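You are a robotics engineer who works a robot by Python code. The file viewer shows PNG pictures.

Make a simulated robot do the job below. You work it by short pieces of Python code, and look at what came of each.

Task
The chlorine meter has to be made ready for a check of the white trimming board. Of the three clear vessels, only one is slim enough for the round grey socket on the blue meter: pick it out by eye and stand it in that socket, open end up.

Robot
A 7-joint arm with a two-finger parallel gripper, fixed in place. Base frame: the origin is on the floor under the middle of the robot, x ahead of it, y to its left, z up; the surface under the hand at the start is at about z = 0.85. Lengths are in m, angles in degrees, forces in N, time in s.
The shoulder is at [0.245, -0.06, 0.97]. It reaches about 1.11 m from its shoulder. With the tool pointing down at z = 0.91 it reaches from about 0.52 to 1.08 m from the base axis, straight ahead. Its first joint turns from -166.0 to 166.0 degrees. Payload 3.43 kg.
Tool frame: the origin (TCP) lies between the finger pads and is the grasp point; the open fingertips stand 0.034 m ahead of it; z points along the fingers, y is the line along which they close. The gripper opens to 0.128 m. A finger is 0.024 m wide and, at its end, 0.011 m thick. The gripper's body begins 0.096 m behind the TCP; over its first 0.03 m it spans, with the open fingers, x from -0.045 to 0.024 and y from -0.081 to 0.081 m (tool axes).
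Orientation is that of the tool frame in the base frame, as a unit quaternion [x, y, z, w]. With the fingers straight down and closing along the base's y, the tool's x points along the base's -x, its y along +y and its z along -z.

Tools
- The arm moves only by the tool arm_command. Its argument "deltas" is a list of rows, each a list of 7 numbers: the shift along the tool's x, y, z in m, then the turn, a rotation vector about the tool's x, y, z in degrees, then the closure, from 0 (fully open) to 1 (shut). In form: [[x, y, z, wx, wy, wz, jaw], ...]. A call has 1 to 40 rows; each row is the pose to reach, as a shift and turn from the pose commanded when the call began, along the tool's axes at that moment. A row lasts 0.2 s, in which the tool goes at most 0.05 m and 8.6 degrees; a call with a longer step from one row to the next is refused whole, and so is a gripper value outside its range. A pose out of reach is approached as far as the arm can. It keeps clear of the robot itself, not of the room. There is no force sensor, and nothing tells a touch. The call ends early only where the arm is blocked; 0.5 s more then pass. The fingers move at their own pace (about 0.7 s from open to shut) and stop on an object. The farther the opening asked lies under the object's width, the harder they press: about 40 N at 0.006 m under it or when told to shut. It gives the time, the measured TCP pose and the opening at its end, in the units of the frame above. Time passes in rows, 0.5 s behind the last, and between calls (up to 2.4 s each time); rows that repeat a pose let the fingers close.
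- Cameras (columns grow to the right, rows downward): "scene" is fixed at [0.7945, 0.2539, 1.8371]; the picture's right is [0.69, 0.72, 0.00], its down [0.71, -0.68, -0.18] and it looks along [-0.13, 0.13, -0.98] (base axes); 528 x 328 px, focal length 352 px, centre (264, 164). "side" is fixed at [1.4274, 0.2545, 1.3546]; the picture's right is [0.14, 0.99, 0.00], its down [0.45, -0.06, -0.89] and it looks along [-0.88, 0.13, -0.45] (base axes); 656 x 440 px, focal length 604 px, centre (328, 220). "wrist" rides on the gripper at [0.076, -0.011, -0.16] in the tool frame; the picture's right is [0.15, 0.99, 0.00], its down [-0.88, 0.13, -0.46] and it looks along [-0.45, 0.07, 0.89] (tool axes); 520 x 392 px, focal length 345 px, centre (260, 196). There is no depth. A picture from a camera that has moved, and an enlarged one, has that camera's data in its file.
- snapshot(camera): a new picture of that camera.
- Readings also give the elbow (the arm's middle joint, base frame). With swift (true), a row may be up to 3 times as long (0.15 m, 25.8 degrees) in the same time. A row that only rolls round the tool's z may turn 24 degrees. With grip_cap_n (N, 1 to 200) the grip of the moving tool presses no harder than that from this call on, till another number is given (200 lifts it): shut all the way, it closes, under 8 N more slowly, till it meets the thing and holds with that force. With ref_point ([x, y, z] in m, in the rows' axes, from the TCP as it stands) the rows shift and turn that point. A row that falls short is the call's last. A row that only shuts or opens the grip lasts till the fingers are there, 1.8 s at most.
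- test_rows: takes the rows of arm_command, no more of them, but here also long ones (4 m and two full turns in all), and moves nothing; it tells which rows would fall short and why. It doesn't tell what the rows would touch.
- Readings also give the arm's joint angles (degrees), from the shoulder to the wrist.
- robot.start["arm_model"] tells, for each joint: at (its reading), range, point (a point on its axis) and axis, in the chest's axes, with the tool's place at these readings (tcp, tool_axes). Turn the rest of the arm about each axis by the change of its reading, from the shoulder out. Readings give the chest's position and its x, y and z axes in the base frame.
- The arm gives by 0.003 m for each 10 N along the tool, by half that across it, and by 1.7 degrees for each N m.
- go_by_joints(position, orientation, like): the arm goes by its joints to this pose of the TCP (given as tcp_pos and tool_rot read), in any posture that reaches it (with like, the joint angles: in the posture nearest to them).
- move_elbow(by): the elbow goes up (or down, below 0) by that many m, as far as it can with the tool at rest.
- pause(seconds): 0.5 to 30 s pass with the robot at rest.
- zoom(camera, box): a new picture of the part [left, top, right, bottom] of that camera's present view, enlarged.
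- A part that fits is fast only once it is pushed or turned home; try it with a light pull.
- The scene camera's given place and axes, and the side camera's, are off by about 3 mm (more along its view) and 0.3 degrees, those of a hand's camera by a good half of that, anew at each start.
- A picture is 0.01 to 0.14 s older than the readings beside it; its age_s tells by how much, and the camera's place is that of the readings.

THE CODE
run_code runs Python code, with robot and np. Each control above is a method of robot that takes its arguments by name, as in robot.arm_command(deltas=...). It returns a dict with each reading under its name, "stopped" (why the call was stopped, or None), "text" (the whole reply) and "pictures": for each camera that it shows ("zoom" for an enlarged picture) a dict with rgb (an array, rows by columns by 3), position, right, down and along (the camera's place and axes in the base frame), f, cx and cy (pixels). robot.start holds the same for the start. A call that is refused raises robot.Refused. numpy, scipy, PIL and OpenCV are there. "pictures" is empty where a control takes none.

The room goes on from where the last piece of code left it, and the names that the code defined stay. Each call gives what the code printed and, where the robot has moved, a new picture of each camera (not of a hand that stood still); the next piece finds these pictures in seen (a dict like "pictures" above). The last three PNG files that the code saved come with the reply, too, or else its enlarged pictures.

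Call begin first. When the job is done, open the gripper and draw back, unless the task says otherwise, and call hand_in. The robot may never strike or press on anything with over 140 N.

Request:
begin()

```text
The code runs in /workdir/runs/start0.
time: 0.0
tcp_pos: [0.424, 0.4311, 1.1013]
tool_rot: [0.0, 1.0, 0.001, -0.001]
finger_gap: 0.128
joint angles: [-64.2, 9.3, 10.7, 94.3, 9.8, 76.1, 65.3]
elbow: [0.287, 0.0458, 1.4131]
chest position: [0.259, 0.0004, 0.9673]
chest axes: [[0.9999, 0.0001, -0.0137], [-0.0001, 1.0, 0.0], [0.0137, 0.0, 0.9999]]
at 0 s; pictures: scene, wrist, side
```

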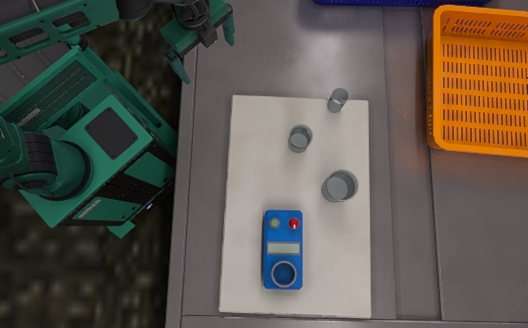

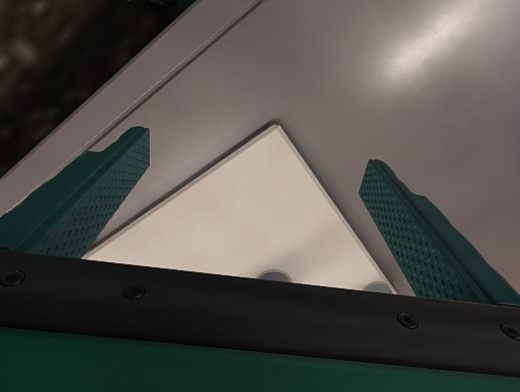

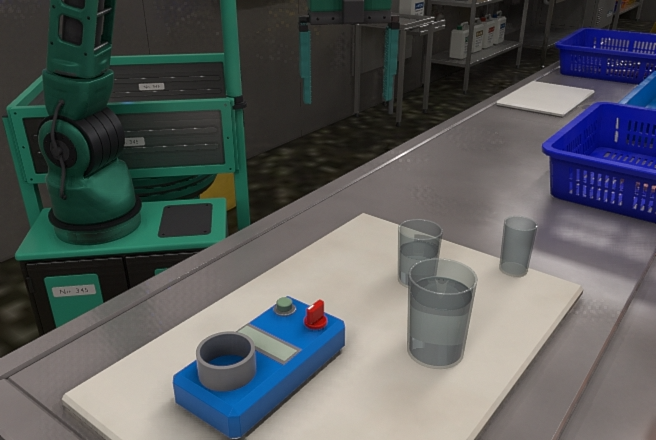

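```python
import pprint
print({k:v for k,v in robot.start.items() if k not in('pictures','text')})
for k,p in robot.start['pictures'].items():
    print(k,{a:b for a,b in p.items() if a!='rgb'})
from PIL import Image
z1=robot.zoom(camera='side',box=[380,195,560,385])
z2=robot.zoom(camera='side',box=[160,280,360,440])
z3=robot.zoom(camera='scene',box=[250,75,380,215])
print(z1['text'])
print({a:b for a,b in z1['pictures']['zoom'].items() if a!='rgb'}, z1['pictures']['zoom']['rgb'].shape)
```

```text
{'stopped': None, 'time': 0.0, 'tcp_pos': [0.424, 0.4311, 1.1013], 'tool_rot': [0.0, 1.0, 0.001, -0.001], 'finger_gap': 0.128, 'joint angles': [-64.2, 9.3, 10.7, 94.3, 9.8, 76.1, 65.3], 'elbow': [0.287, 0.0458, 1.4131], 'chest position': [0.259, 0.0004, 0.9673], 'chest axes': [[0.9999, 0.0001, -0.0137], [-0.0001, 1.0, 0.0], [0.0137, 0.0, 0.9999]], 'arm_model': {'at': [-64.25, 9.33, 10.73, 94.33, 9.83, 76.07, 65.3], 'range': [[-164.0, 164.0], [-84.0, 118.0], [-147.0, 147.0], [2.0, 147.0], [-84.0, 84.0], [-115.0, 115.0], [-172.0, 172.0]], 'point': [[-0.0112, -0.06, -0.1465], [-0.0133, -0.06, 0.0035], [-0.0055, -0.0401, 0.1385], [0.0233, 0.046, 0.4472], [0.1061, 0.354, 0.4144], [0.1416, 0.4301, 0.3946], [0.1434, 0.4302, 0.3246]], 'axis': [[0.0137, 0.0, -0.9999], [-0.9006, 0.4345, -0.0123], [0.0569, 0.1459, 0.9877], [-0.9651, 0.2614, 0.017], [-0.0761, -0.2176, -0.9731], [-0.9081, 0.4181, -0.0225], [0.0253, 0.0012, -0.9997]], 'slides': [False, False, False, False, False, False, False], 'tcp': [0.148, 0.4304, 0.1437], 'tool_axes': [[-0.9997, 0.0002, -0.0253], [0.0002, 1.0, 0.0012], [0.0253, 0.0012, -0.9997]]}}
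scene {'position': array([0.7945, 0.2539, 1.8371]), 'right': array([0.6917, 0.7222, 0.    ]), 'down': array([ 0.7098, -0.6798, -0.1845]), 'along': array([-0.1333,  0.1276, -0.9828]), 'f': 351.8, 'cx': 264.0, 'cy': 164.0, 'age_s': 0.137}
wrist {'position': array([0.3471, 0.4187, 1.2615]), 'right': array([-1.473e-01,  9.891e-01,  5.000e-04]), 'down': array([0.8814, 0.131 , 0.4539]), 'along': array([ 0.4489,  0.0672, -0.8911]), 'f': 345.0, 'cx': 260.0, 'cy': 196.0, 'age_s': 0.114}
side {'position': array([1.4274, 0.2545, 1.3546]), 'right': array([0.1416, 0.9899, 0.    ]), 'down': array([ 0.4492, -0.0643, -0.8911]), 'along': array([-0.8821,  0.1262, -0.4538]), 'f': 604.4, 'cx': 328.0, 'cy': 220.0, 'age_s': 0.122}
2.32 times; it has an f, cx and cy of its own
{'position': array([1.4274, 0.2545, 1.3546]), 'right': array([0.1416, 0.9899, 0.    ]), 'down': array([ 0.4492, -0.0643, -0.8911]), 'along': array([-0.8821,  0.1262, -0.4538]), 'f': 1399.8, 'cx': -0.8, 'cy': 57.9, 'age_s': 0.122} (440, 656, 3)
at 0 s; pictures: 002_zoom.png, 003_zoom.png, 004_zoom.png
```

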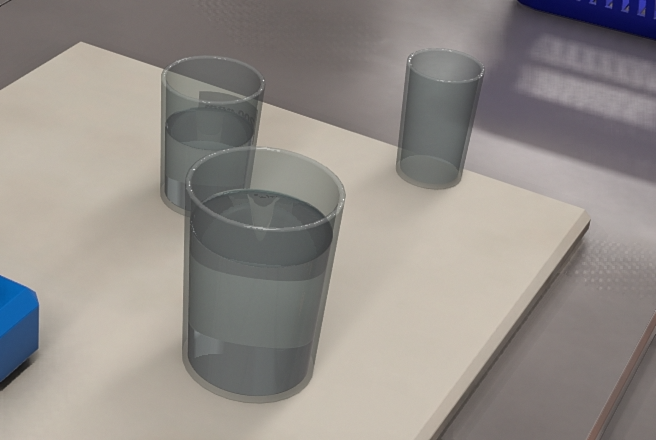

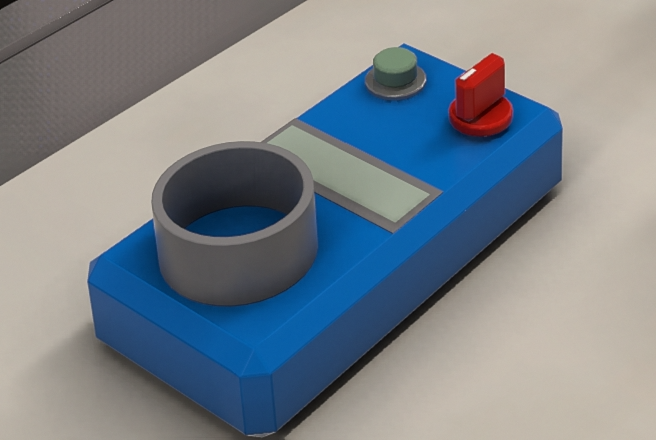

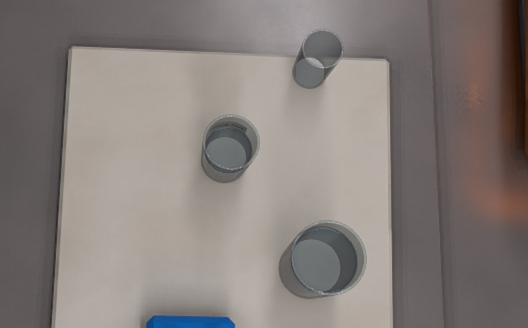

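```python
Z={}
def zoom(cam,box,name):
    r=robot.zoom(camera=cam,box=box); p=r['pictures']['zoom']; Z[name]=p
    print(name,r['text'].split('\n')[0],p['f'],p['cx'],p['cy'])
    return p
zoom('side',[465,208,575,282],'sv')
zoom('scene',[294,74,382,129],'cv')
zoom('scene',[240,245,328,300],'cs')
```

```text
sv 5.95 times; it has an f, cx and cy of its own 3594.0 -813.6 71.4
cv 5.96 times; it has an f, cx and cy of its own 2098.1 -177.3 536.7
cs 5.96 times; it has an f, cx and cy of its own 2098.1 144.7 -483.1
at 0 s; pictures: 005_zoom.png, 006_zoom.png, 007_zoom.png
```

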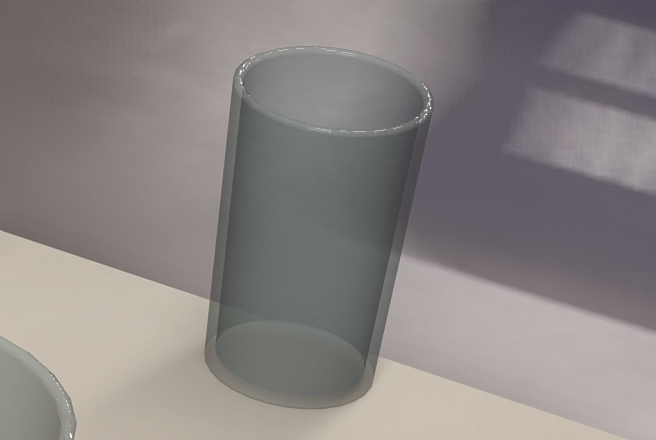

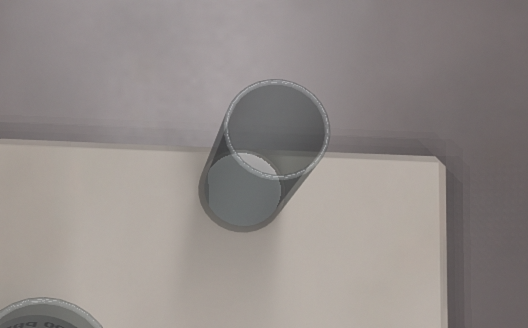

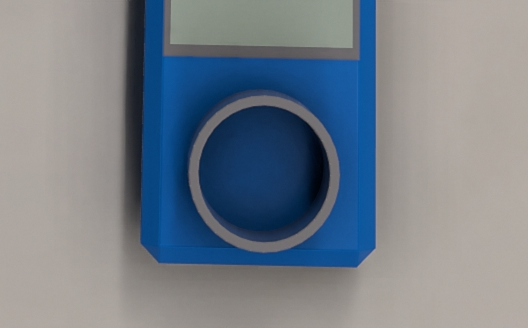

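```python
def ray(p,u,v):
    d=p['along']+p['right']*(u-p['cx'])/p['f']+p['down']*(v-p['cy'])/p['f']
    return np.array(p['position']),d/np.linalg.norm(d)
def tri(*rs):
    A=np.zeros((3,3));b=np.zeros(3)
    for o,d in rs:
        M=np.eye(3)-np.outer(d,d);A+=M;b+=M@o
    x=np.linalg.solve(A,b)
    return x,[np.linalg.norm(np.cross(x-o,d)) for o,d in rs]
def onz(p,u,v,z):
    o,d=ray(p,u,v);return o+d*(z-o[2])/d[2]
def proj(p,X):
    q=np.array(X)-p['position'];w=q@p['along']
    return np.array([p['cx']+p['f']*(q@p['right'])/w,p['cy']+p['f']*(q@p['down'])/w])
np.set_printoptions(precision=4,suppress=True)
def depth(p,X): return (np.array(X)-p['position'])@p['along']
top,e=tri(ray(Z['sv'],333,91),ray(Z['cv'],277,129));print('vtop',top,e, 'D',200*depth(Z['sv'],top)/Z['sv']['f'],106*depth(Z['cv'],top)/Z['cv']['f'])
bot,e=tri(ray(Z['sv'],289,365),ray(Z['cv'],242,190));print('vbot',bot,e,'D',170*depth(Z['sv'],bot)/Z['sv']['f'],86*depth(Z['cv'],bot)/Z['cv']['f'])
s2=z2['pictures']['zoom'];s1=z1['pictures']['zoom'];s3=z3['pictures']['zoom']
sk,e=tri(ray(s2,233,192),ray(Z['cs'],264,173));print('sock',sk,e,'OD',162*depth(s2,sk)/s2['f'],152*depth(Z['cs'],sk)/Z['cs']['f'],'ID',131*depth(Z['cs'],sk)/Z['cs']['f'])
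m,e=tri(ray(s1,213,80),ray(s3,231,143));print('mid',m,e,104*depth(s1,m)/s1['f'])
m,e=tri(ray(s1,266,188),ray(s3,329,258));print('big',m,e,160*depth(s1,m)/s1['f'])
S=robot.start['pictures']
print('corner',tri(ray(s1,80,43),ray(s3,70,47)))
print('corner',tri(ray(s1,584,209),ray(s3,387,61)))
zoom('side',[180,315,290,400],'ss')
```

```text
vtop [0.6803 0.6482 0.9436] [np.float64(0.0016477333220634794), np.float64(0.0016477333220630936)] D 0.049817551885183185 0.047675133685448914
vbot [0.68   0.6485 0.8636] [np.float64(0.0016857502181159174), np.float64(0.001685750218115942)] D 0.044076327890153796 0.041907748319917955
sock [0.905  0.2173 0.9383] [np.float64(0.0013450824049864908), np.float64(0.0013450824049865855)] OD 0.0628630265259511 0.06258625227257755 ID 0.05393946741912933
mid [0.6873 0.4922 0.9486] [np.float64(0.0019935809327969803), np.float64(0.0019935809327971976)] 0.06441958149416793
big [0.8506 0.4716 0.9738] [np.float64(0.0019043587387408357), np.float64(0.0019043587387408945)] 0.08103662001775437
corner (array([0.4488, 0.4576, 0.8596]), [np.float64(0.0018102374988689183), np.float64(0.001810237498868877)])
corner (array([0.7366, 0.7284, 0.8638]), [np.float64(0.001269017820088145), np.float64(0.0012690178200880362)])
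ss 5.18 times; it has an f, cx and cy of its own 3128.9 809.4 -491.8
at 0 s; pictures: 008_zoom.png
```

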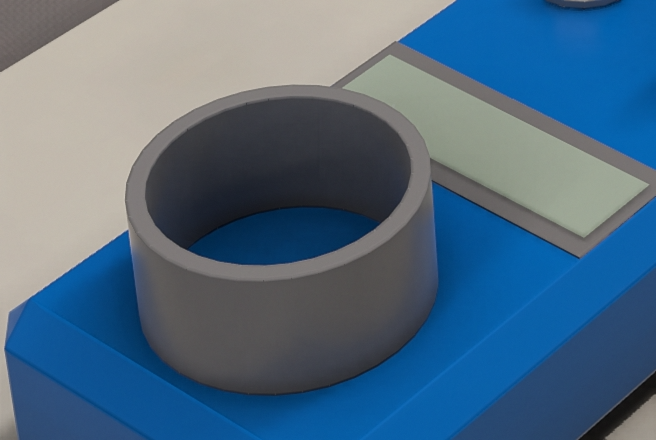

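```python
from scipy.spatial.transform import Rotation as Rot
st={'p':np.array(robot.start['tcp_pos']),'R':Rot.from_quat(robot.start['tool_rot']),'jaw':0.0}
def Rdown(yaw=0,lean=0,leandir=None):
    R=Rot.from_euler('z',yaw,degrees=True)*Rot.from_quat([0,1,0,0])
    if lean:
        a=np.radians(yaw if leandir is None else leandir)
        # fingers tip toward direction a
        R=Rot.from_rotvec(np.radians(lean)*np.array([np.sin(a),-np.cos(a),0]))*R
    return R
def mkrows(p,R=None,jaw=None,step=0.03,astep=6,n=None):
    R=st['R'] if R is None else R; jaw=st['jaw'] if jaw is None else jaw
    d=st['R'].inv().apply(np.array(p)-st['p']); w=np.degrees((st['R'].inv()*R).as_rotvec())
    if n is None: n=max(1,int(np.ceil(max(np.linalg.norm(d)/step,np.linalg.norm(w)/astep))))
    return [list(map(float,np.r_[d*(i+1)/n,w*(i+1)/n,jaw])) for i in range(n)]
def test(p,R):
    r=robot.test_rows(deltas=mkrows(p,R,n=1)); return r['text']
for yaw in (0,30,58,90):
    print(yaw,test([0.680,0.648,0.945],Rdown(yaw)))
print(test([0.680,0.648,1.05],Rdown(58)))
print(test([0.905,0.217,1.08],Rdown(23)))
print(test([0.905,0.217,0.98],Rdown(23)))
ss=Z['ss']
print(tri(ray(ss,279,181),ray(Z['cs'],264,173)))
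for z in (0.895,0.9,0.903,0.905,0.91):
    pts=np.array([proj(ss,[0.905+0.0313*np.cos(a),0.2173+0.0313*np.sin(a),z]) for a in np.linspace(0,6.28,100)])
    print(z,pts[:,1].max())
pts=np.array([proj(ss,[0.905+0.0313*np.cos(a),0.2173+0.0313*np.sin(a),0.9383]) for a in np.linspace(0,6.28,100)]);print(pts.min(0),pts.max(0))
```

```text
0 every row is in reach
30 every row is in reach
58 every row is in reach
90 every row is in reach
would fall short: row 1 (row 1: the arm is stretched; short by 0.037 m and 6.0 degrees; no clear posture reaches the last pose from here; it does with the tool turned by [29.0, 7.0, 0.0] degrees about the base axes)
every row is in reach
every row is in reach
(array([0.905 , 0.2173, 0.9382]), [np.float64(0.0013859195222298722), np.float64(0.001385919522229937)])
0.895 449.0518913742449
0.9 430.4457569894536
0.903 419.2180664385059
0.905 411.7060771749862
0.91 392.8314089700137
[117.2093  87.0654] [424.6697 283.3849]
at 0 s; pictures: scene, wrist, side
```

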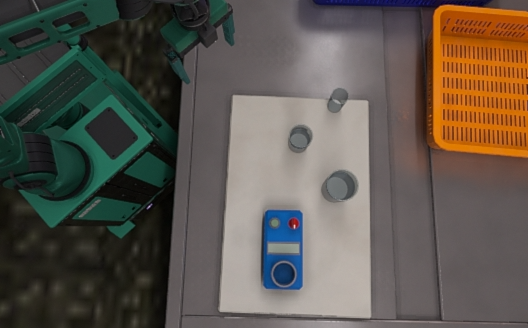

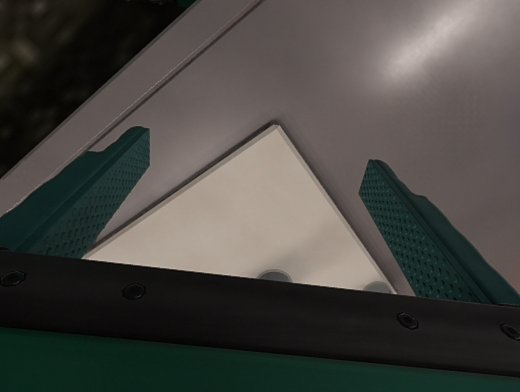

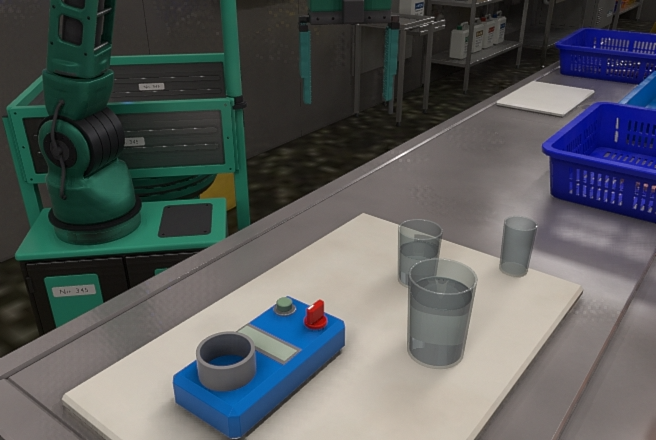

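```python
for lean in (10,15,20):
    print(lean,test([0.680,0.648,0.94],Rdown(58,lean)),'|',test([0.680,0.648,1.06],Rdown(58,lean)),'|',test([0.905,0.217,0.98],Rdown(23,lean)))
print(Rdown(58,20).as_matrix())
def move(p=None,R=None,jaw=None,hold=0,**kw):
    p=st['p'] if p is None else np.array(p,float); R=st['R'] if R is None else R; jaw=st['jaw'] if jaw is None else jaw
    extra={k:kw.pop(k) for k in list(kw) if k in('grip_cap_n',)}
    rows=mkrows(p,R,jaw,**kw); rows+= [rows[-1]]*hold
    r=robot.arm_command(deltas=rows,**extra)
    st.update(p=p,R=R,jaw=jaw)
    err=np.array(r['tcp_pos'])-p; ae=np.degrees((Rot.from_quat(r['tool_rot'])*R.inv()).as_rotvec())
    print('t',r['time'],'stopped',r['stopped'],'tcp',r['tcp_pos'],'err',err,'ang',ae,'gap',r['finger_gap'],'q',r['joint angles'],'elbow',r['elbow'])
    if r['stopped']: print(r['text'])
    return r
Rg=Rdown(58,20)
G=np.array([0.680,0.648,0.940])
pre=G-Rg.apply([0,0,0.10])
print(pre, robot.test_rows(deltas=mkrows(pre,Rg))['text'])
```

```text
10 every row is in reach | every row is in reach | every row is in reach
15 every row is in reach | every row is in reach | every row is in reach
20 every row is in reach | every row is in reach | every row is in reach
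[[-0.498  -0.848   0.1812]
 [-0.7969  0.5299  0.29  ]
 [-0.342  -0.     -0.9397]]
[0.6619 0.619  1.034 ] every row is in reach
at 0 s; pictures: scene, wrist, side
```

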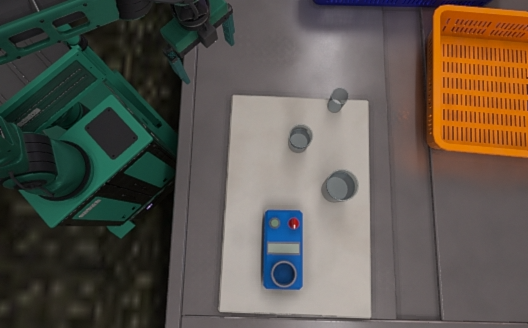

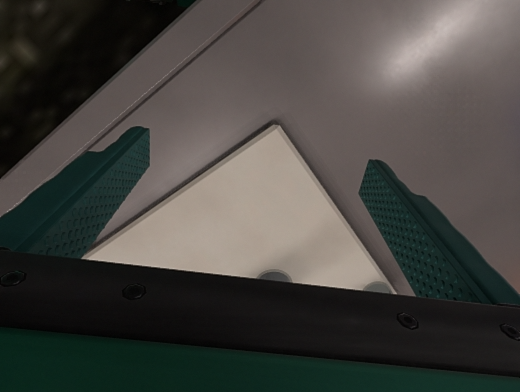

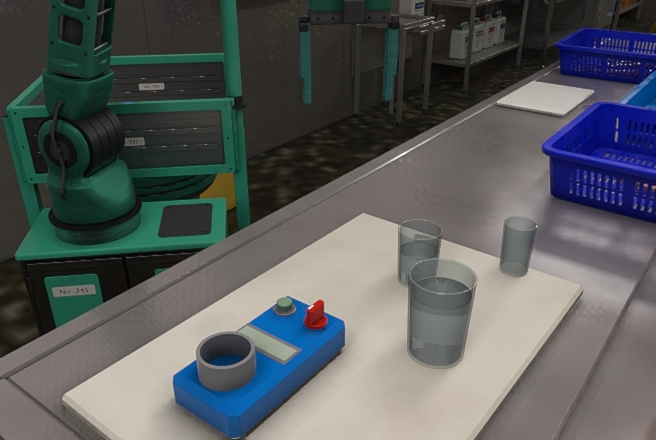

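```python
Rs=Rdown(23,15); Rg=Rdown(58,15)
r=move([0.88,0.207,1.10],Rs,step=0.035)
r=move(np.array([0.905,0.2173,0.9382])-Rs.apply([0,0,0.085]),hold=2)
W1=r['pictures']['wrist']
print(proj(W1,[0.905,0.2173,0.9382]))
```

```text
t 3.5 stopped None tcp [0.8801, 0.2041, 1.1017] err [ 0.0001 -0.0029  0.0017] ang [-0.126   0.0864 -0.0964] gap 0.128 q [-30.1, 21.2, -11.9, 78.3, -11.5, 64.8, 7.6] elbow [0.4276, 0.0329, 1.3813]
t 5.5 stopped None tcp [0.8821, 0.2067, 1.0214] err [-0.0026 -0.002   0.0011] ang [-0.126   0.0864 -0.0964] gap 0.128 q [-33.0, 23.6, -15.7, 86.5, -11.6, 54.4, 6.9] elbow [0.4338, 0.0504, 1.3733]
Traceback (most recent call last):
  File "code6", line 4, in <module>
    W1=r['pictures']['wrist']
       ~~~~~~~~~~~~~^^^^^^^^^
KeyError: 'wrist'
at 5 s; pictures: scene, wrist, side
```

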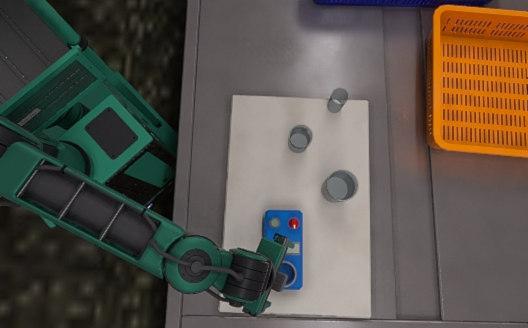

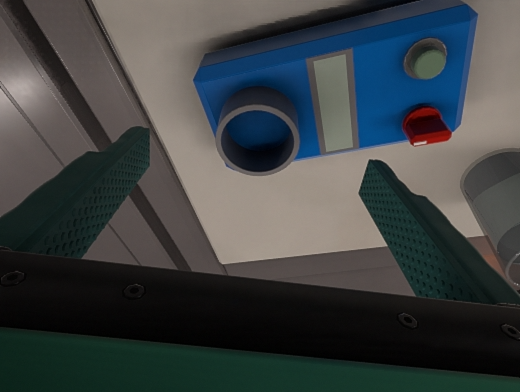

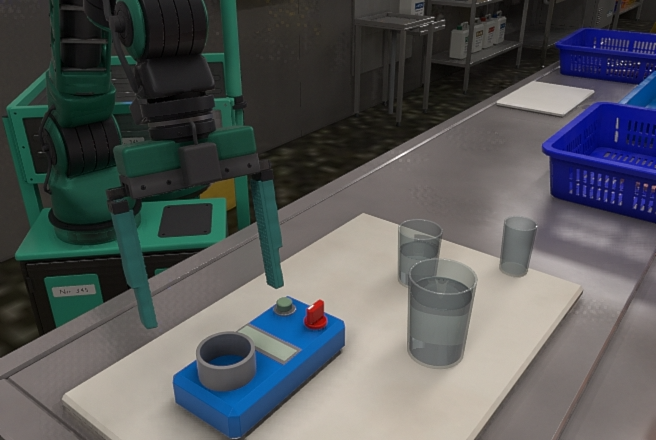

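```python
p=zoom('wrist',[190,80,330,185],'ws')
print({a:b for a,b in p.items() if a!='rgb'})
print(proj(p,[0.905,0.2173,0.9382]))
```

```text
ws 3.71 times; it has an f, cx and cy of its own 1281.4 260.0 431.9
{'position': array([0.7812, 0.1524, 1.1559]), 'right': array([-0.5154,  0.856 , -0.0401]), 'down': array([0.6234, 0.4066, 0.6679]), 'along': array([ 0.588 ,  0.3192, -0.7432]), 'f': 1281.4, 'cx': 260.0, 'cy': 431.9, 'age_s': 0.126}
[262.3974 221.9184]
at 5 s; pictures: 031_zoom.png
```

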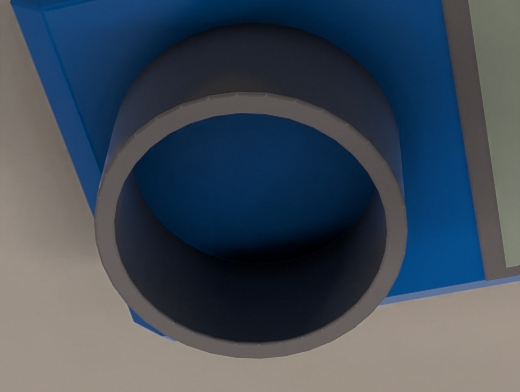

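```python
from scipy.optimize import least_squares
def fitc(p,pts,z):
    X=np.array([onz(p,u,v,z)[:2] for u,v in pts])
    f=lambda c: np.linalg.norm(X-c[:2],axis=1)-c[2]
    s=least_squares(f,np.r_[X.mean(0),0.03]);return s.x,np.abs(s.fun).max()
outer=[(95,232),(407,230),(245,92),(255,358)]
inner=[(115,232),(387,230),(245,113),(255,343)]
for z in(0.934,0.938,0.942): print(z,fitc(Z['ws'],outer,z),fitc(Z['ws'],inner,z), fitc(Z['cs'],[(188,173),(340,173),(264,95),(264,252)],z),fitc(Z['ss'],[(126,200),(431,162),(290,85),(260,280)],z))
r=move([0.86,0.25,1.09],step=0.03)
r=move([0.66,0.58,1.09],Rg,step=0.035)
r=move(G-Rg.apply([0,0,0.085]),jaw=0.3,hold=2)
p=zoom('wrist',[170,60,350,230],'wv')
print(proj(p,top),proj(p,bot))
```

```text
0.934 (array([0.9116, 0.2182, 0.032 ]), np.float64(2.0146536955534255e-05)) (array([0.9116, 0.2182, 0.0278]), np.float64(7.707207693918514e-05)) (array([0.9056, 0.2158, 0.0313]), np.float64(0.0001153494160856458)) (array([0.899 , 0.2185, 0.0315]), np.float64(4.166135047212194e-05))
0.938 (array([0.9092, 0.217 , 0.0314]), np.float64(1.9783372717283032e-05)) (array([0.9093, 0.2171, 0.0273]), np.float64(7.568276510498337e-05)) (array([0.9051, 0.216 , 0.0312]), np.float64(0.00011483851180396631)) (array([0.904 , 0.2188, 0.0312]), np.float64(4.126514160828973e-05))
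0.942 (array([0.9069, 0.2158, 0.0308]), np.float64(1.942020847206169e-05)) (array([0.9069, 0.2159, 0.0268]), np.float64(7.429345325509276e-05)) (array([0.9046, 0.2161, 0.031 ]), np.float64(0.00011432760750590062)) (array([0.909 , 0.2192, 0.0309]), np.float64(4.086893277301801e-05))
t 6.4 stopped None tcp [0.858, 0.2488, 1.0918] err [-0.002  -0.0012  0.0018] ang [-0.2147 -0.0476 -0.114 ] gap 0.128 q [-36.5, 21.2, -13.8, 79.9, -9.3, 63.4, 10.1] elbow [0.4146, 0.0507, 1.3794]
t 9.3 stopped None tcp [0.6569, 0.5788, 1.0937] err [-0.0031 -0.0012  0.0037] ang [-0.2702 -0.2612 -0.1073] gap 0.128 q [-60.5, 32.7, -5.2, 61.2, -6.6, 70.6, 5.1] elbow [0.389, 0.1809, 1.3294]
t 10.4 stopped None tcp [0.6668, 0.6291, 1.0244] err [-0.0015 -0.0002  0.0023] ang [-0.2643 -0.2408 -0.2617] gap 0.0901 q [-61.6, 40.7, -4.8, 57.0, -5.4, 67.0, 5.6] elbow [0.4039, 0.2278, 1.2909]
wv 2.31 times; it has an f, cx and cy of its own 795.5 260.0 313.6
[249.2987 188.6685] [260.5777  76.9911]
at 10 s; pictures: scene, wrist, side, 035_zoom.png
```

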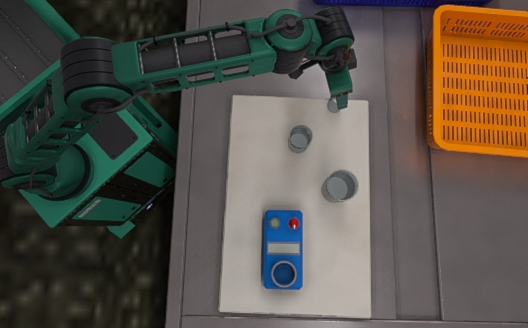

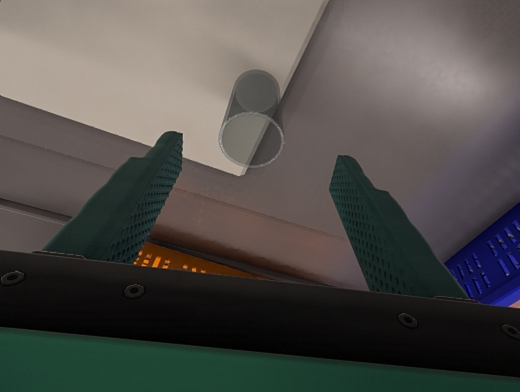

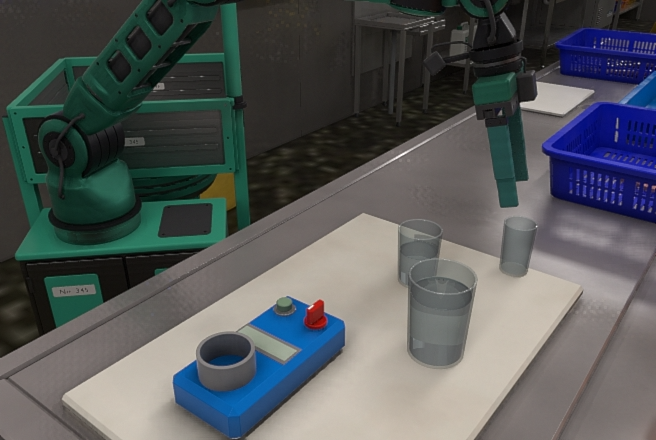

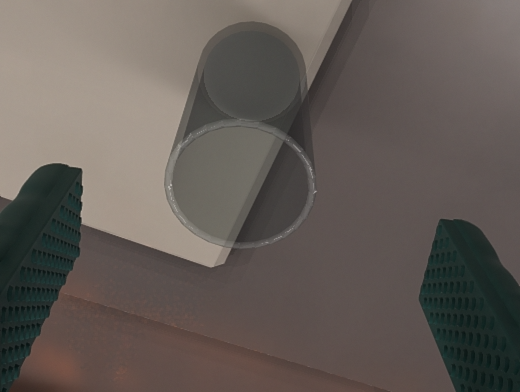

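```python
for z in(0.940,0.944,0.948): print(z,fitc(Z['wv'],[(164,180),(317,186),(243,119),(238,249)],z),fitc(Z['cv'],[(224,129),(330,129),(277,79),(277,180)],z),fitc(Z['sv'],[(234,80),(433,102),(315,46),(352,136)],z))
def tool_of(r,X): return Rot.from_quat(r['tool_rot']).inv().apply(np.array(X)-np.array(r['tcp_pos']))
w=seen['wrist']
# fingertip inner edges, to check the camera against the hand
Rm=Rot.from_quat(r['tool_rot'])
for s in(-1,1):
  for x in(-0.008,0.008):
    print(s,x,proj(Z['wv'],np.array(r['tcp_pos'])+Rm.apply([x,s*0.045,0.034])))
r=move(G-Rg.apply([0,0,0.045]),step=0.02,hold=2)
p=zoom('wrist',[150,90,370,256],'wv2')
print(proj(p,top),proj(p,bot))
```

```text
0.94 (array([0.684 , 0.649 , 0.0246]), np.float64(3.580472363103743e-05)) (array([0.6795, 0.648 , 0.024 ]), np.float64(8.278291177596028e-05)) (array([0.6725, 0.654 , 0.0244]), np.float64(0.00036828203188761163))
0.944 (array([0.6827, 0.6467, 0.0242]), np.float64(3.514685093999534e-05)) (array([0.68  , 0.6462, 0.0239]), np.float64(8.241379835813648e-05)) (array([0.6798, 0.6501, 0.0242]), np.float64(0.0003647288997006698))
0.948 (array([0.6814, 0.6445, 0.0237]), np.float64(3.448897825100716e-05)) (array([0.6806, 0.6445, 0.0238]), np.float64(8.204468494663747e-05)) (array([0.6871, 0.6462, 0.024 ]), np.float64(0.00036117576749368843))
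-1 -0.008 [ 75.8892 248.0147]
-1 0.008 [ 78.6413 189.5756]
1 -0.008 [413.0828 293.4371]
1 0.008 [427.5078 238.3604]
t 11.5 stopped None tcp [0.6722, 0.637, 0.985] err [-0.0016 -0.0011  0.0015] ang [-0.2643 -0.2408 -0.2617] gap 0.0901 q [-61.6, 42.8, -4.9, 58.5, -5.1, 63.3, 5.3] elbow [0.4093, 0.2359, 1.2759]
wv2 2.36 times; it has an f, cx and cy of its own 814.7 260.0 250.3
[251.1754 171.5092] [263.7737  32.3432]
at 12 s; pictures: scene, wrist, side, 038_zoom.png
```

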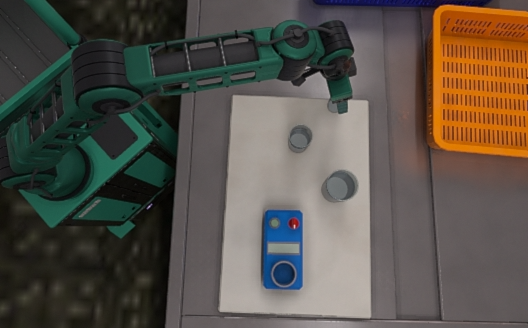

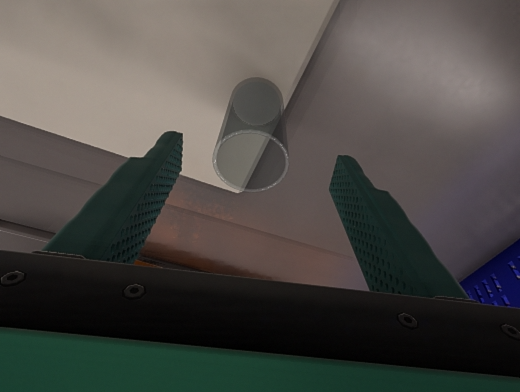

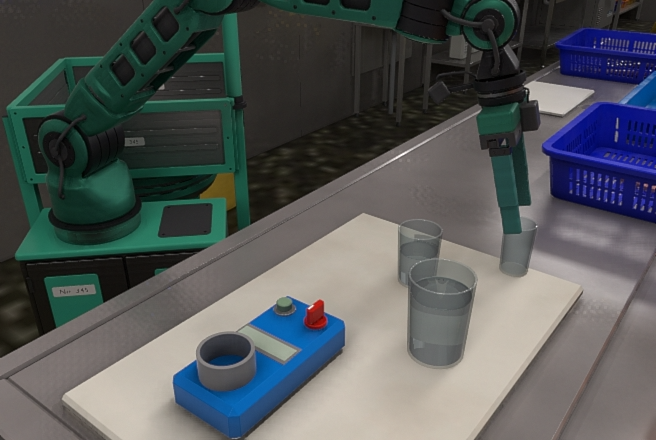

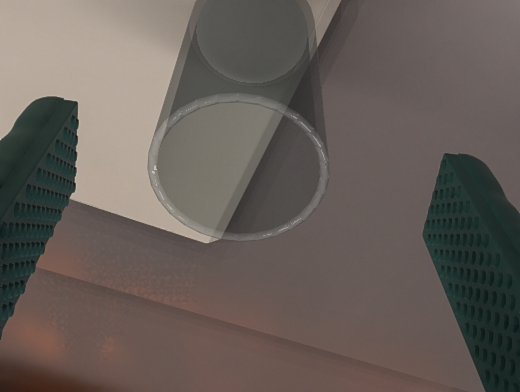

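```python
c,_=fitc(Z['wv2'],[(148,165),(329,170),(241,93),(236,241)],0.944);print(c)
V=np.r_[c[:2],0.944];print('in tool',tool_of(r,V))
Rm=Rot.from_quat(r['tool_rot']);P=np.array(r['tcp_pos'])
def on_tool_z(p,u,v,z,r):
    Rm=Rot.from_quat(r['tool_rot']);P=np.array(r['tcp_pos'])
    o,d=ray(p,u,v);o=Rm.inv().apply(o-P);d=Rm.inv().apply(d);return o+d*(z-o[2])/d[2]
for uv in[(77,100),(76,190),(444,153),(423,235)]: print(on_tool_z(Z['wv2'],*uv,0.034,r))
off=P-st['p']
Gt=np.r_[V[:2],0.940]+Rg.apply([0,-0.001,0])
print(Gt)
r=move(Gt-off,step=0.012,hold=2)
p=zoom('wrist',[150,110,370,276],'wv3')
p=zoom('side',[455,195,585,290],'sv3')
```

```text
[0.6835 0.647  0.0242]
in tool [-0.0034 -0.004   0.0434]
[ 0.0133 -0.0458  0.034 ]
[-0.0106 -0.0449  0.034 ]
[0.0131 0.0462 0.034 ]
[-0.0101  0.0465  0.034 ]
[0.6843 0.6464 0.94  ]
t 12.9 stopped None tcp [0.6837, 0.6476, 0.9418] err [-0.0023  0.      0.0033] ang [-0.2643 -0.2408 -0.2617] gap 0.0901 q [-61.0, 46.3, -4.8, 58.5, -5.1, 59.9, 4.9] elbow [0.422, 0.2544, 1.255]
wv3 2.36 times; it has an f, cx and cy of its own 814.7 260.0 203.1
sv3 4.63 times; it has an f, cx and cy of its own 2799.5 -561.3 115.8
at 13 s; pictures: scene, wrist, side, 041_zoom.png, 042_zoom.png
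```

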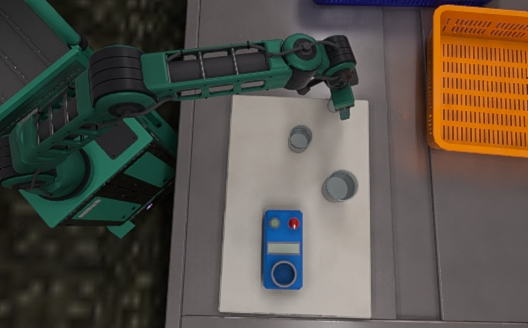

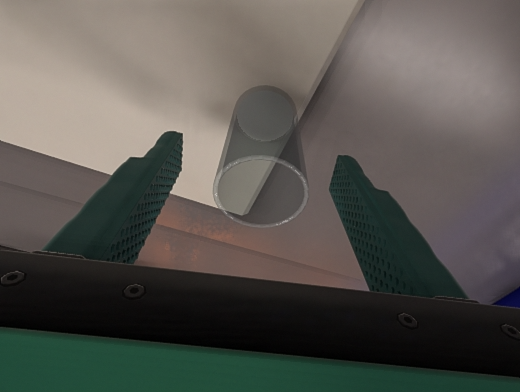

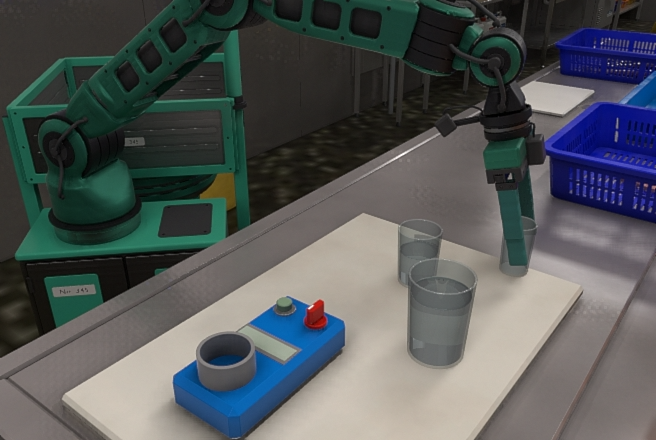

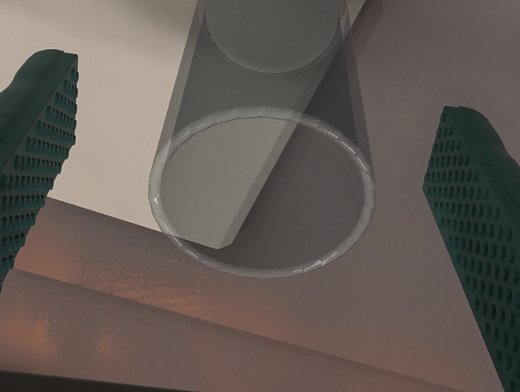

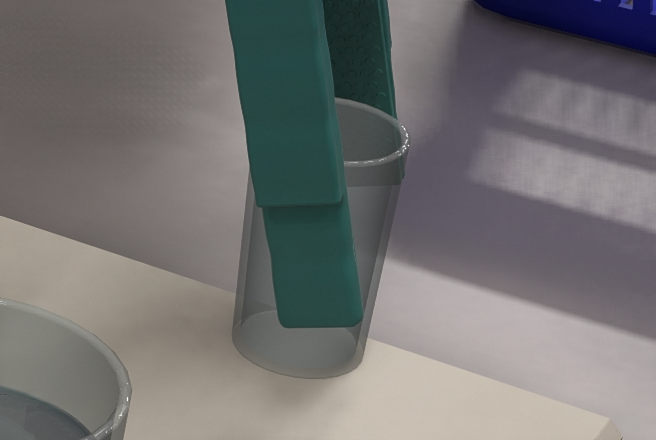

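```python
c,_=fitc(Z['wv3'],[(149,190),(376,197),(262,105),(258,278)],0.944);print(c,tool_of(r,np.r_[c[:2],0.944]))
r=move(jaw=0.52,hold=3,grip_cap_n=15)
r=move(jaw=1.0,hold=6,grip_cap_n=15)
p=zoom('wrist',[150,80,370,246],'wv4')
p=zoom('side',[455,195,585,290],'sv4')
```

```text
[0.6843 0.6476 0.0247] [-0.0009 -0.0006 -0.002 ]
t 16.4 stopped None tcp [0.6836, 0.6479, 0.9421] err [-0.0024  0.0003  0.0036] ang [-0.1887  0.0609 -0.1216] gap 0.0617 q [-60.8, 46.4, -4.6, 58.3, -5.1, 60.1, 5.0] elbow [0.4222, 0.253, 1.2519]
t 19.3 stopped None tcp [0.6834, 0.6474, 0.9422] err [-0.0026 -0.0002  0.0037] ang [ 0.1085 -0.0683  0.199 ] gap 0.0469 q [-60.8, 46.1, -4.5, 58.9, -5.2, 59.5, 4.8] elbow [0.4212, 0.2481, 1.2564]
wv4 2.36 times; it has an f, cx and cy of its own 814.7 260.0 273.9
sv4 4.63 times; it has an f, cx and cy of its own 2799.5 -561.3 115.8
at 19 s; pictures: scene, wrist, side, 046_zoom.png, 047_zoom.png
```

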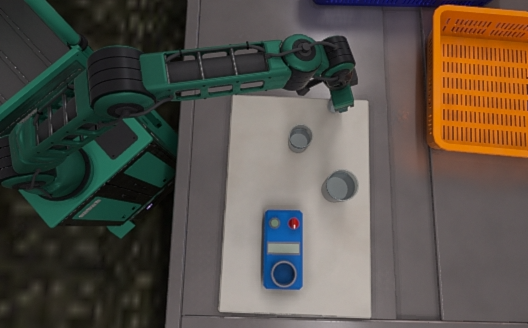

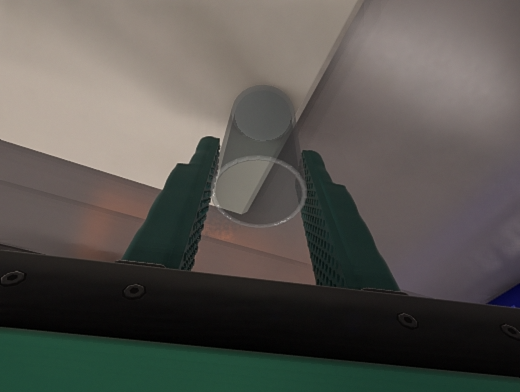

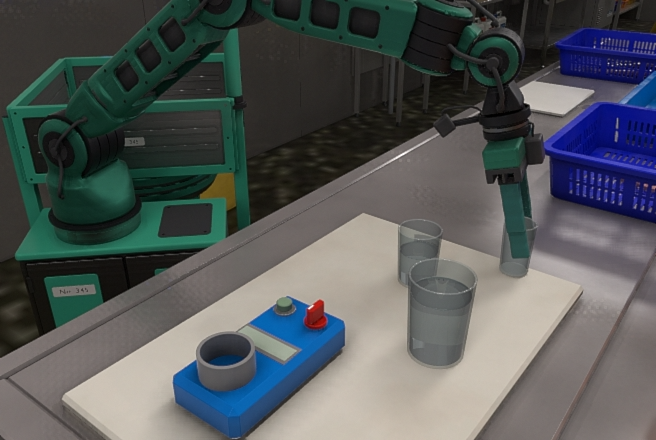

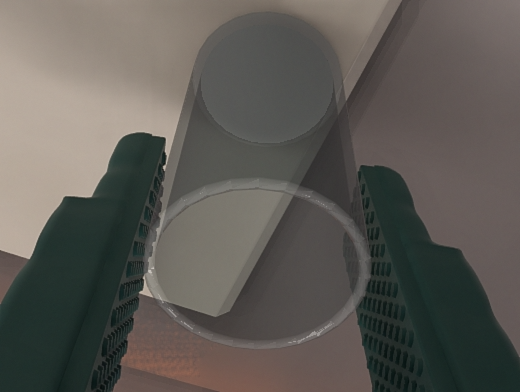

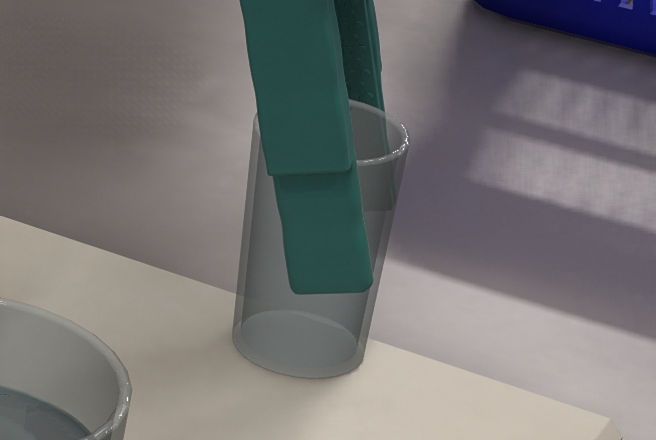

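```python
grasp_r=r
print(test(st['p']+[-0.01,-0.02,0.16],Rg))
r=move(st['p']+[0,0,0.03],step=0.01)
r=move(st['p']+[-0.01,-0.02,0.13],step=0.022,hold=1)
p=zoom('wrist',[150,80,370,246],'wv5')
```

```text
every row is in reach
t 20.8 stopped None tcp [0.6846, 0.6461, 0.9702] err [-0.0014 -0.0015  0.0017] ang [-0.1395 -0.0588  0.0256] gap 0.0469 q [-60.7, 45.6, -4.4, 55.6, -5.2, 63.5, 4.8] elbow [0.4202, 0.2463, 1.2611]
t 23.2 stopped None tcp [0.6742, 0.6269, 1.0991] err [-0.0018 -0.0007  0.0006] ang [-0.0066  0.4046  0.0866] gap 0.0469 q [-59.4, 42.0, -2.1, 43.9, -5.3, 78.9, 5.2] elbow [0.4181, 0.2277, 1.2835]
wv5 2.36 times; it has an f, cx and cy of its own 814.7 260.0 273.9
at 23 s; pictures: scene, wrist, side, 052_zoom.png
```

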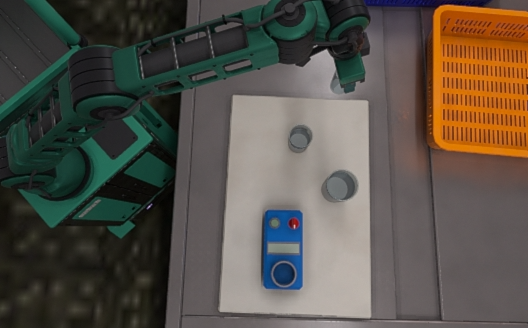

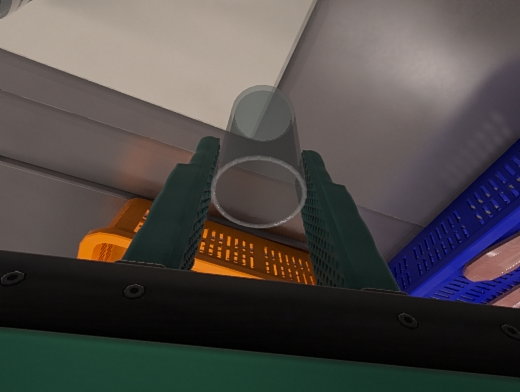

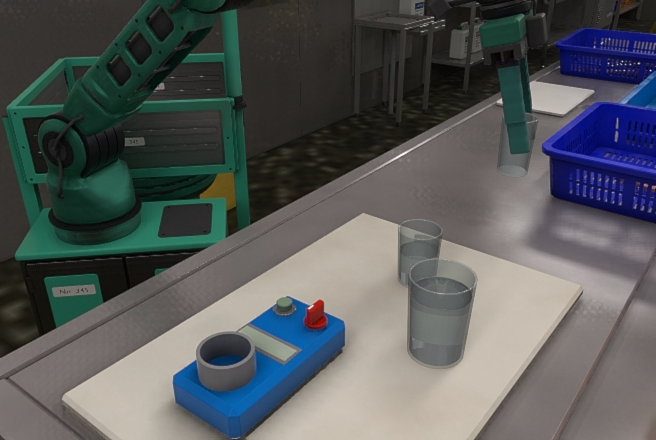

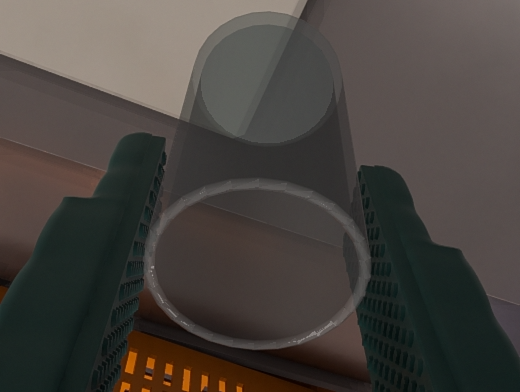

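```python
SK=np.array([0.9085,0.2170])
r=move([SK[0]+0.002,SK[1]+0.001,1.10],Rs,step=0.025,hold=1)
r=move([SK[0]+0.002,SK[1]+0.001,1.031],step=0.015,hold=2)
p=zoom('wrist',[170,50,350,235],'w6')
p=zoom('side',[150,250,310,400],'s6')
p=zoom('scene',[240,240,340,302],'c6')
```

```text
t 28.4 stopped None tcp [0.9082, 0.2157, 1.1019] err [-0.0023 -0.0023  0.0019] ang [-0.0698 -0.2653  0.0286] gap 0.0469 q [-27.8, 25.2, -9.3, 71.9, -11.2, 66.9, 7.8] elbow [0.4526, 0.041, 1.3669]
t 29.8 stopped None tcp [0.9092, 0.2158, 1.0326] err [-0.0013 -0.0022  0.0016] ang [-0.0698 -0.2653  0.0286] gap 0.0469 q [-29.3, 26.5, -10.8, 80.1, -9.6, 57.6, 6.0] elbow [0.458, 0.0496, 1.362]
w6 2.12 times; it has an f, cx and cy of its own 731.0 260.0 309.4
s6 2.93 times; it has an f, cx and cy of its own 1773.0 615.5 -88.0
c6 5.28 times; it has an f, cx and cy of its own 1857.6 126.7 -401.0
at 30 s; pictures: scene, wrist, side, 056_zoom.png, 057_zoom.png, 058_zoom.png
```

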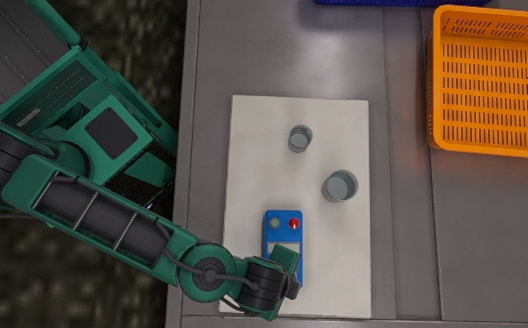

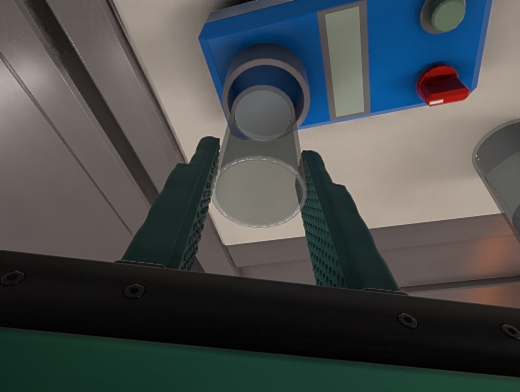

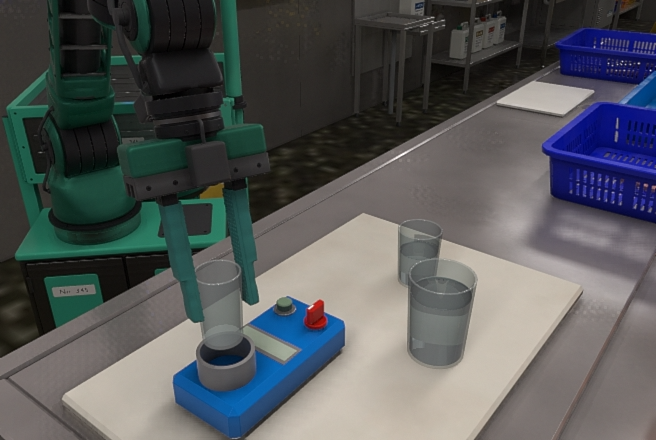

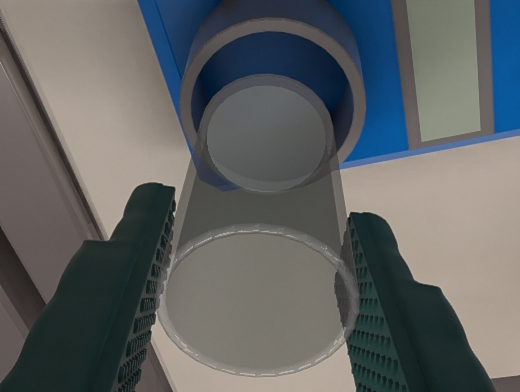

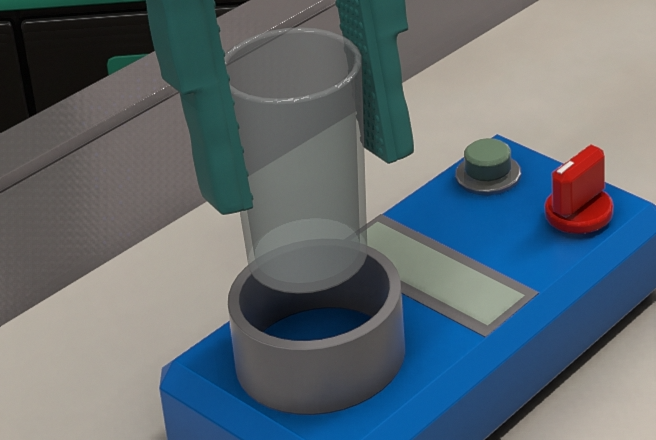

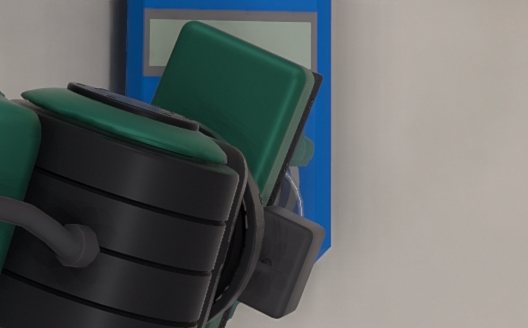

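```python
sw=fitc(Z['w6'],[(179,100),(366,103),(272,17),(345,160),(185,72)],0.939);print('sock wrist',sw)
sd=fitc(Z['s6'],[(229,305),(401,283),(320,239),(308,349)],0.939);print('sock side',sd)
for z in(0.950,0.953,0.956,0.959):
    a=fitc(Z['w6'],[(198,132),(334,135),(268,73),(210,100),(322,101)],z); b=fitc(Z['s6'],[(250,268),(367,254),(305,293),(270,287),(345,283)],z)
    print(z,a[0][:2]-sw[0][:2],a[0][2],a[1],b[0][:2]-sd[0][:2],b[0][2],b[1])
for z in(1.030,1.033,1.036,1.039):
    a=fitc(Z['w6'],[(158,297),(360,303),(260,224),(258,378)],z); b=fitc(Z['s6'],[(225,72),(362,60),(295,28),(290,103)],z)
    print(z,a[0][:2]-sw[0][:2],a[0][2],b[0][:2]-sd[0][:2],b[0][2])
```

```text
sock wrist (array([0.9084, 0.2166, 0.0314]), np.float64(7.135054091456788e-05))
sock side (array([0.9052, 0.219 , 0.031 ]), np.float64(7.138174219742041e-05))
0.95 [0.0043 0.0006] 0.022284382060880552 0.00014539026052215465 [-0.0069 -0.0015] 0.02118985564523984 0.00044065592164335005
0.953 [ 0.0028 -0.0001] 0.02197501997771642 0.00014337188585807417 [-0.003  -0.0012] 0.02103273857421228 0.00043738857665285083
0.956 [ 0.0014 -0.0009] 0.021665657894532325 0.0001413535111895632 [ 0.0009 -0.001 ] 0.020875621503301942 0.00043412123174793593
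0.959 [-0.0001 -0.0017] 0.021356295811426774 0.00013933513649897616 [ 0.0049 -0.0007] 0.020718504432278705 0.0004308538867866668
1.03 [0.0066 0.0031] 0.025473307561177605 [-0.01   -0.0006] 0.02396211311088445
1.033 [0.0042 0.0018] 0.024911809231407556 [-0.0051 -0.0002] 0.02374065180665238
1.036 [0.0019 0.0005] 0.024350310901644783 [-0.0001  0.0001] 0.023519190502422294
1.039 [-0.0005 -0.0008] 0.02378881257187854 [0.0048 0.0004] 0.023297729198194908
at 30 s; pictures: none, as the robot has not moved
```

```python
r=move(st['p']+[-0.001,0.0007,-0.010],step=0.005)
r=move(st['p']+[0,0,-0.025],step=0.005,hold=1)
p=zoom('wrist',[170,50,350,235],'w7')
p=zoom('side',[160,280,300,400],'s7')
```

```text
t 30.8 stopped None tcp [0.9071, 0.2183, 1.0224] err [-0.0024 -0.0004  0.0014] ang [-0.0698 -0.2653  0.0286] gap 0.0469 q [-29.5, 26.6, -10.9, 81.2, -9.3, 56.4, 5.8] elbow [0.4574, 0.0546, 1.3568]
t 32.3 stopped None tcp [0.9064, 0.2179, 0.9983] err [-0.0031 -0.0008  0.0023] ang [-0.0698 -0.2653  0.0286] gap 0.0469 q [-29.8, 27.4, -11.0, 83.7, -8.8, 53.2, 5.3] elbow [0.463, 0.0551, 1.3588]
w7 2.12 times; it has an f, cx and cy of its own 731.0 260.0 309.4
s7 3.67 times; it has an f, cx and cy of its own 2216.3 687.3 -220.0
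at 32 s; pictures: scene, wrist, side, 062_zoom.png, 063_zoom.png
```

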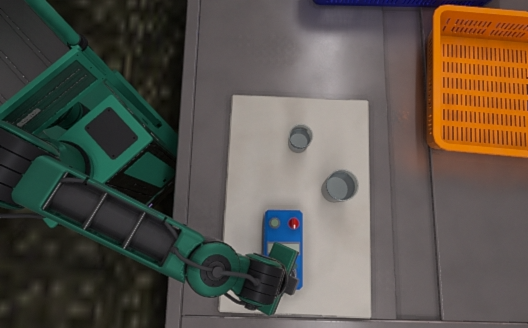

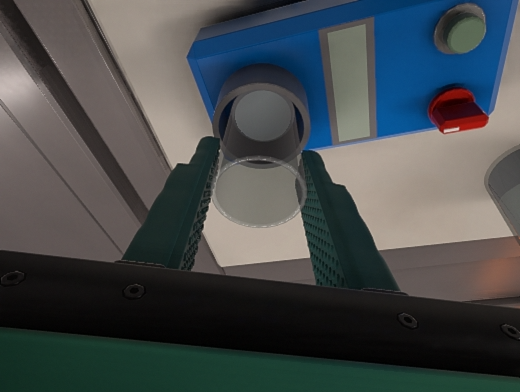

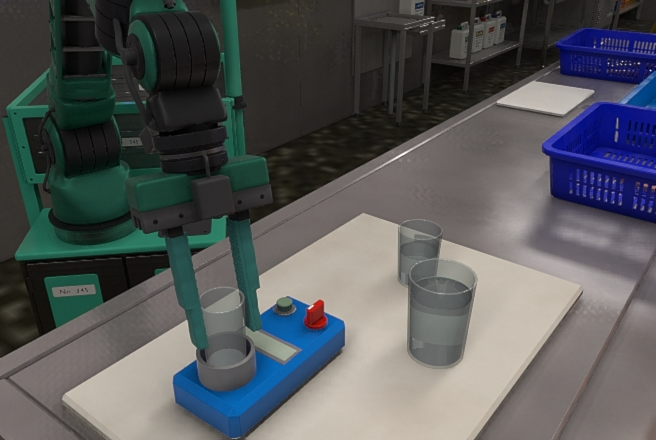

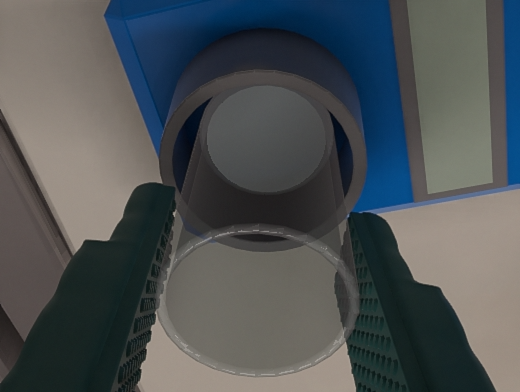

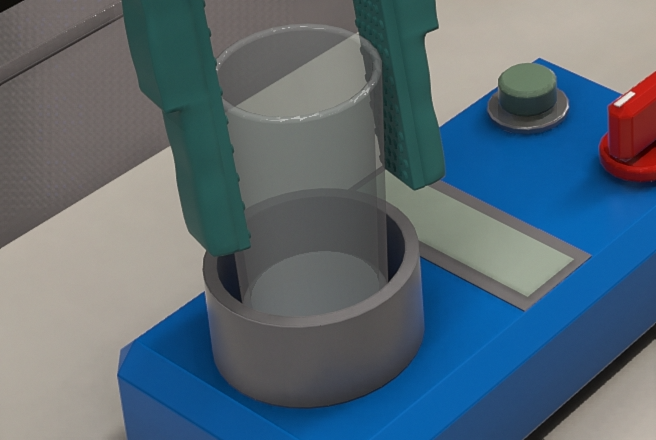

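```python
import cv2
ims=[]
for dz in(-0.010,-0.002,-0.0015):
    r=move(st['p']+[0,0,dz],step=0.003,hold=1)
    a=robot.zoom(camera='side',box=[170,280,280,400])['pictures']['zoom'];b=robot.zoom(camera='wrist',box=[190,60,330,235])['pictures']['zoom']
    ims.append((a,b))
print(ims[0][0]['rgb'].shape,ims[0][1]['rgb'].shape)
Image.fromarray(np.hstack([i[0]['rgb'][:,130:530] for i in ims])).save('a.png')
Image.fromarray(np.hstack([i[1]['rgb'][:,60:460] for i in ims])).save('b.png')
def shift(A,B,box):
    l,t,rr,bb=box
    g=lambda X:cv2.cvtColor(X,cv2.COLOR_RGB2GRAY)
    m=cv2.matchTemplate(g(B)[t-14:bb+14,l-14:rr+14],g(A)[t:bb,l:rr],cv2.TM_CCOEFF_NORMED)
    return np.array(cv2.minMaxLoc(m)[3])-14
```

```text
t 33.3 stopped None tcp [0.908, 0.2178, 0.9871] err [-0.0015 -0.0009  0.0011] ang [-0.0698 -0.2653  0.0286] gap 0.0469 q [-29.8, 27.8, -11.0, 84.3, -8.6, 52.1, 5.2] elbow [0.4638, 0.0561, 1.3536]
t 33.8 stopped None tcp [0.9076, 0.2193, 0.9854] err [-0.0019  0.0006  0.0014] ang [-0.0698 -0.2653  0.0286] gap 0.0469 q [-29.8, 27.9, -11.0, 84.5, -8.6, 51.8, 5.2] elbow [0.4638, 0.0561, 1.3536]
t 34.3 stopped None tcp [0.9072, 0.2176, 0.9847] err [-0.0023 -0.0011  0.0022] ang [-0.0844 -0.2682  0.14  ] gap 0.0469 q [-29.8, 27.9, -11.0, 84.6, -8.6, 51.7, 5.2] elbow [0.4648, 0.0569, 1.3535]
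(440, 656, 3) (392, 520, 3)
at 34 s; pictures: scene, wrist, side, a.png, b.png
```

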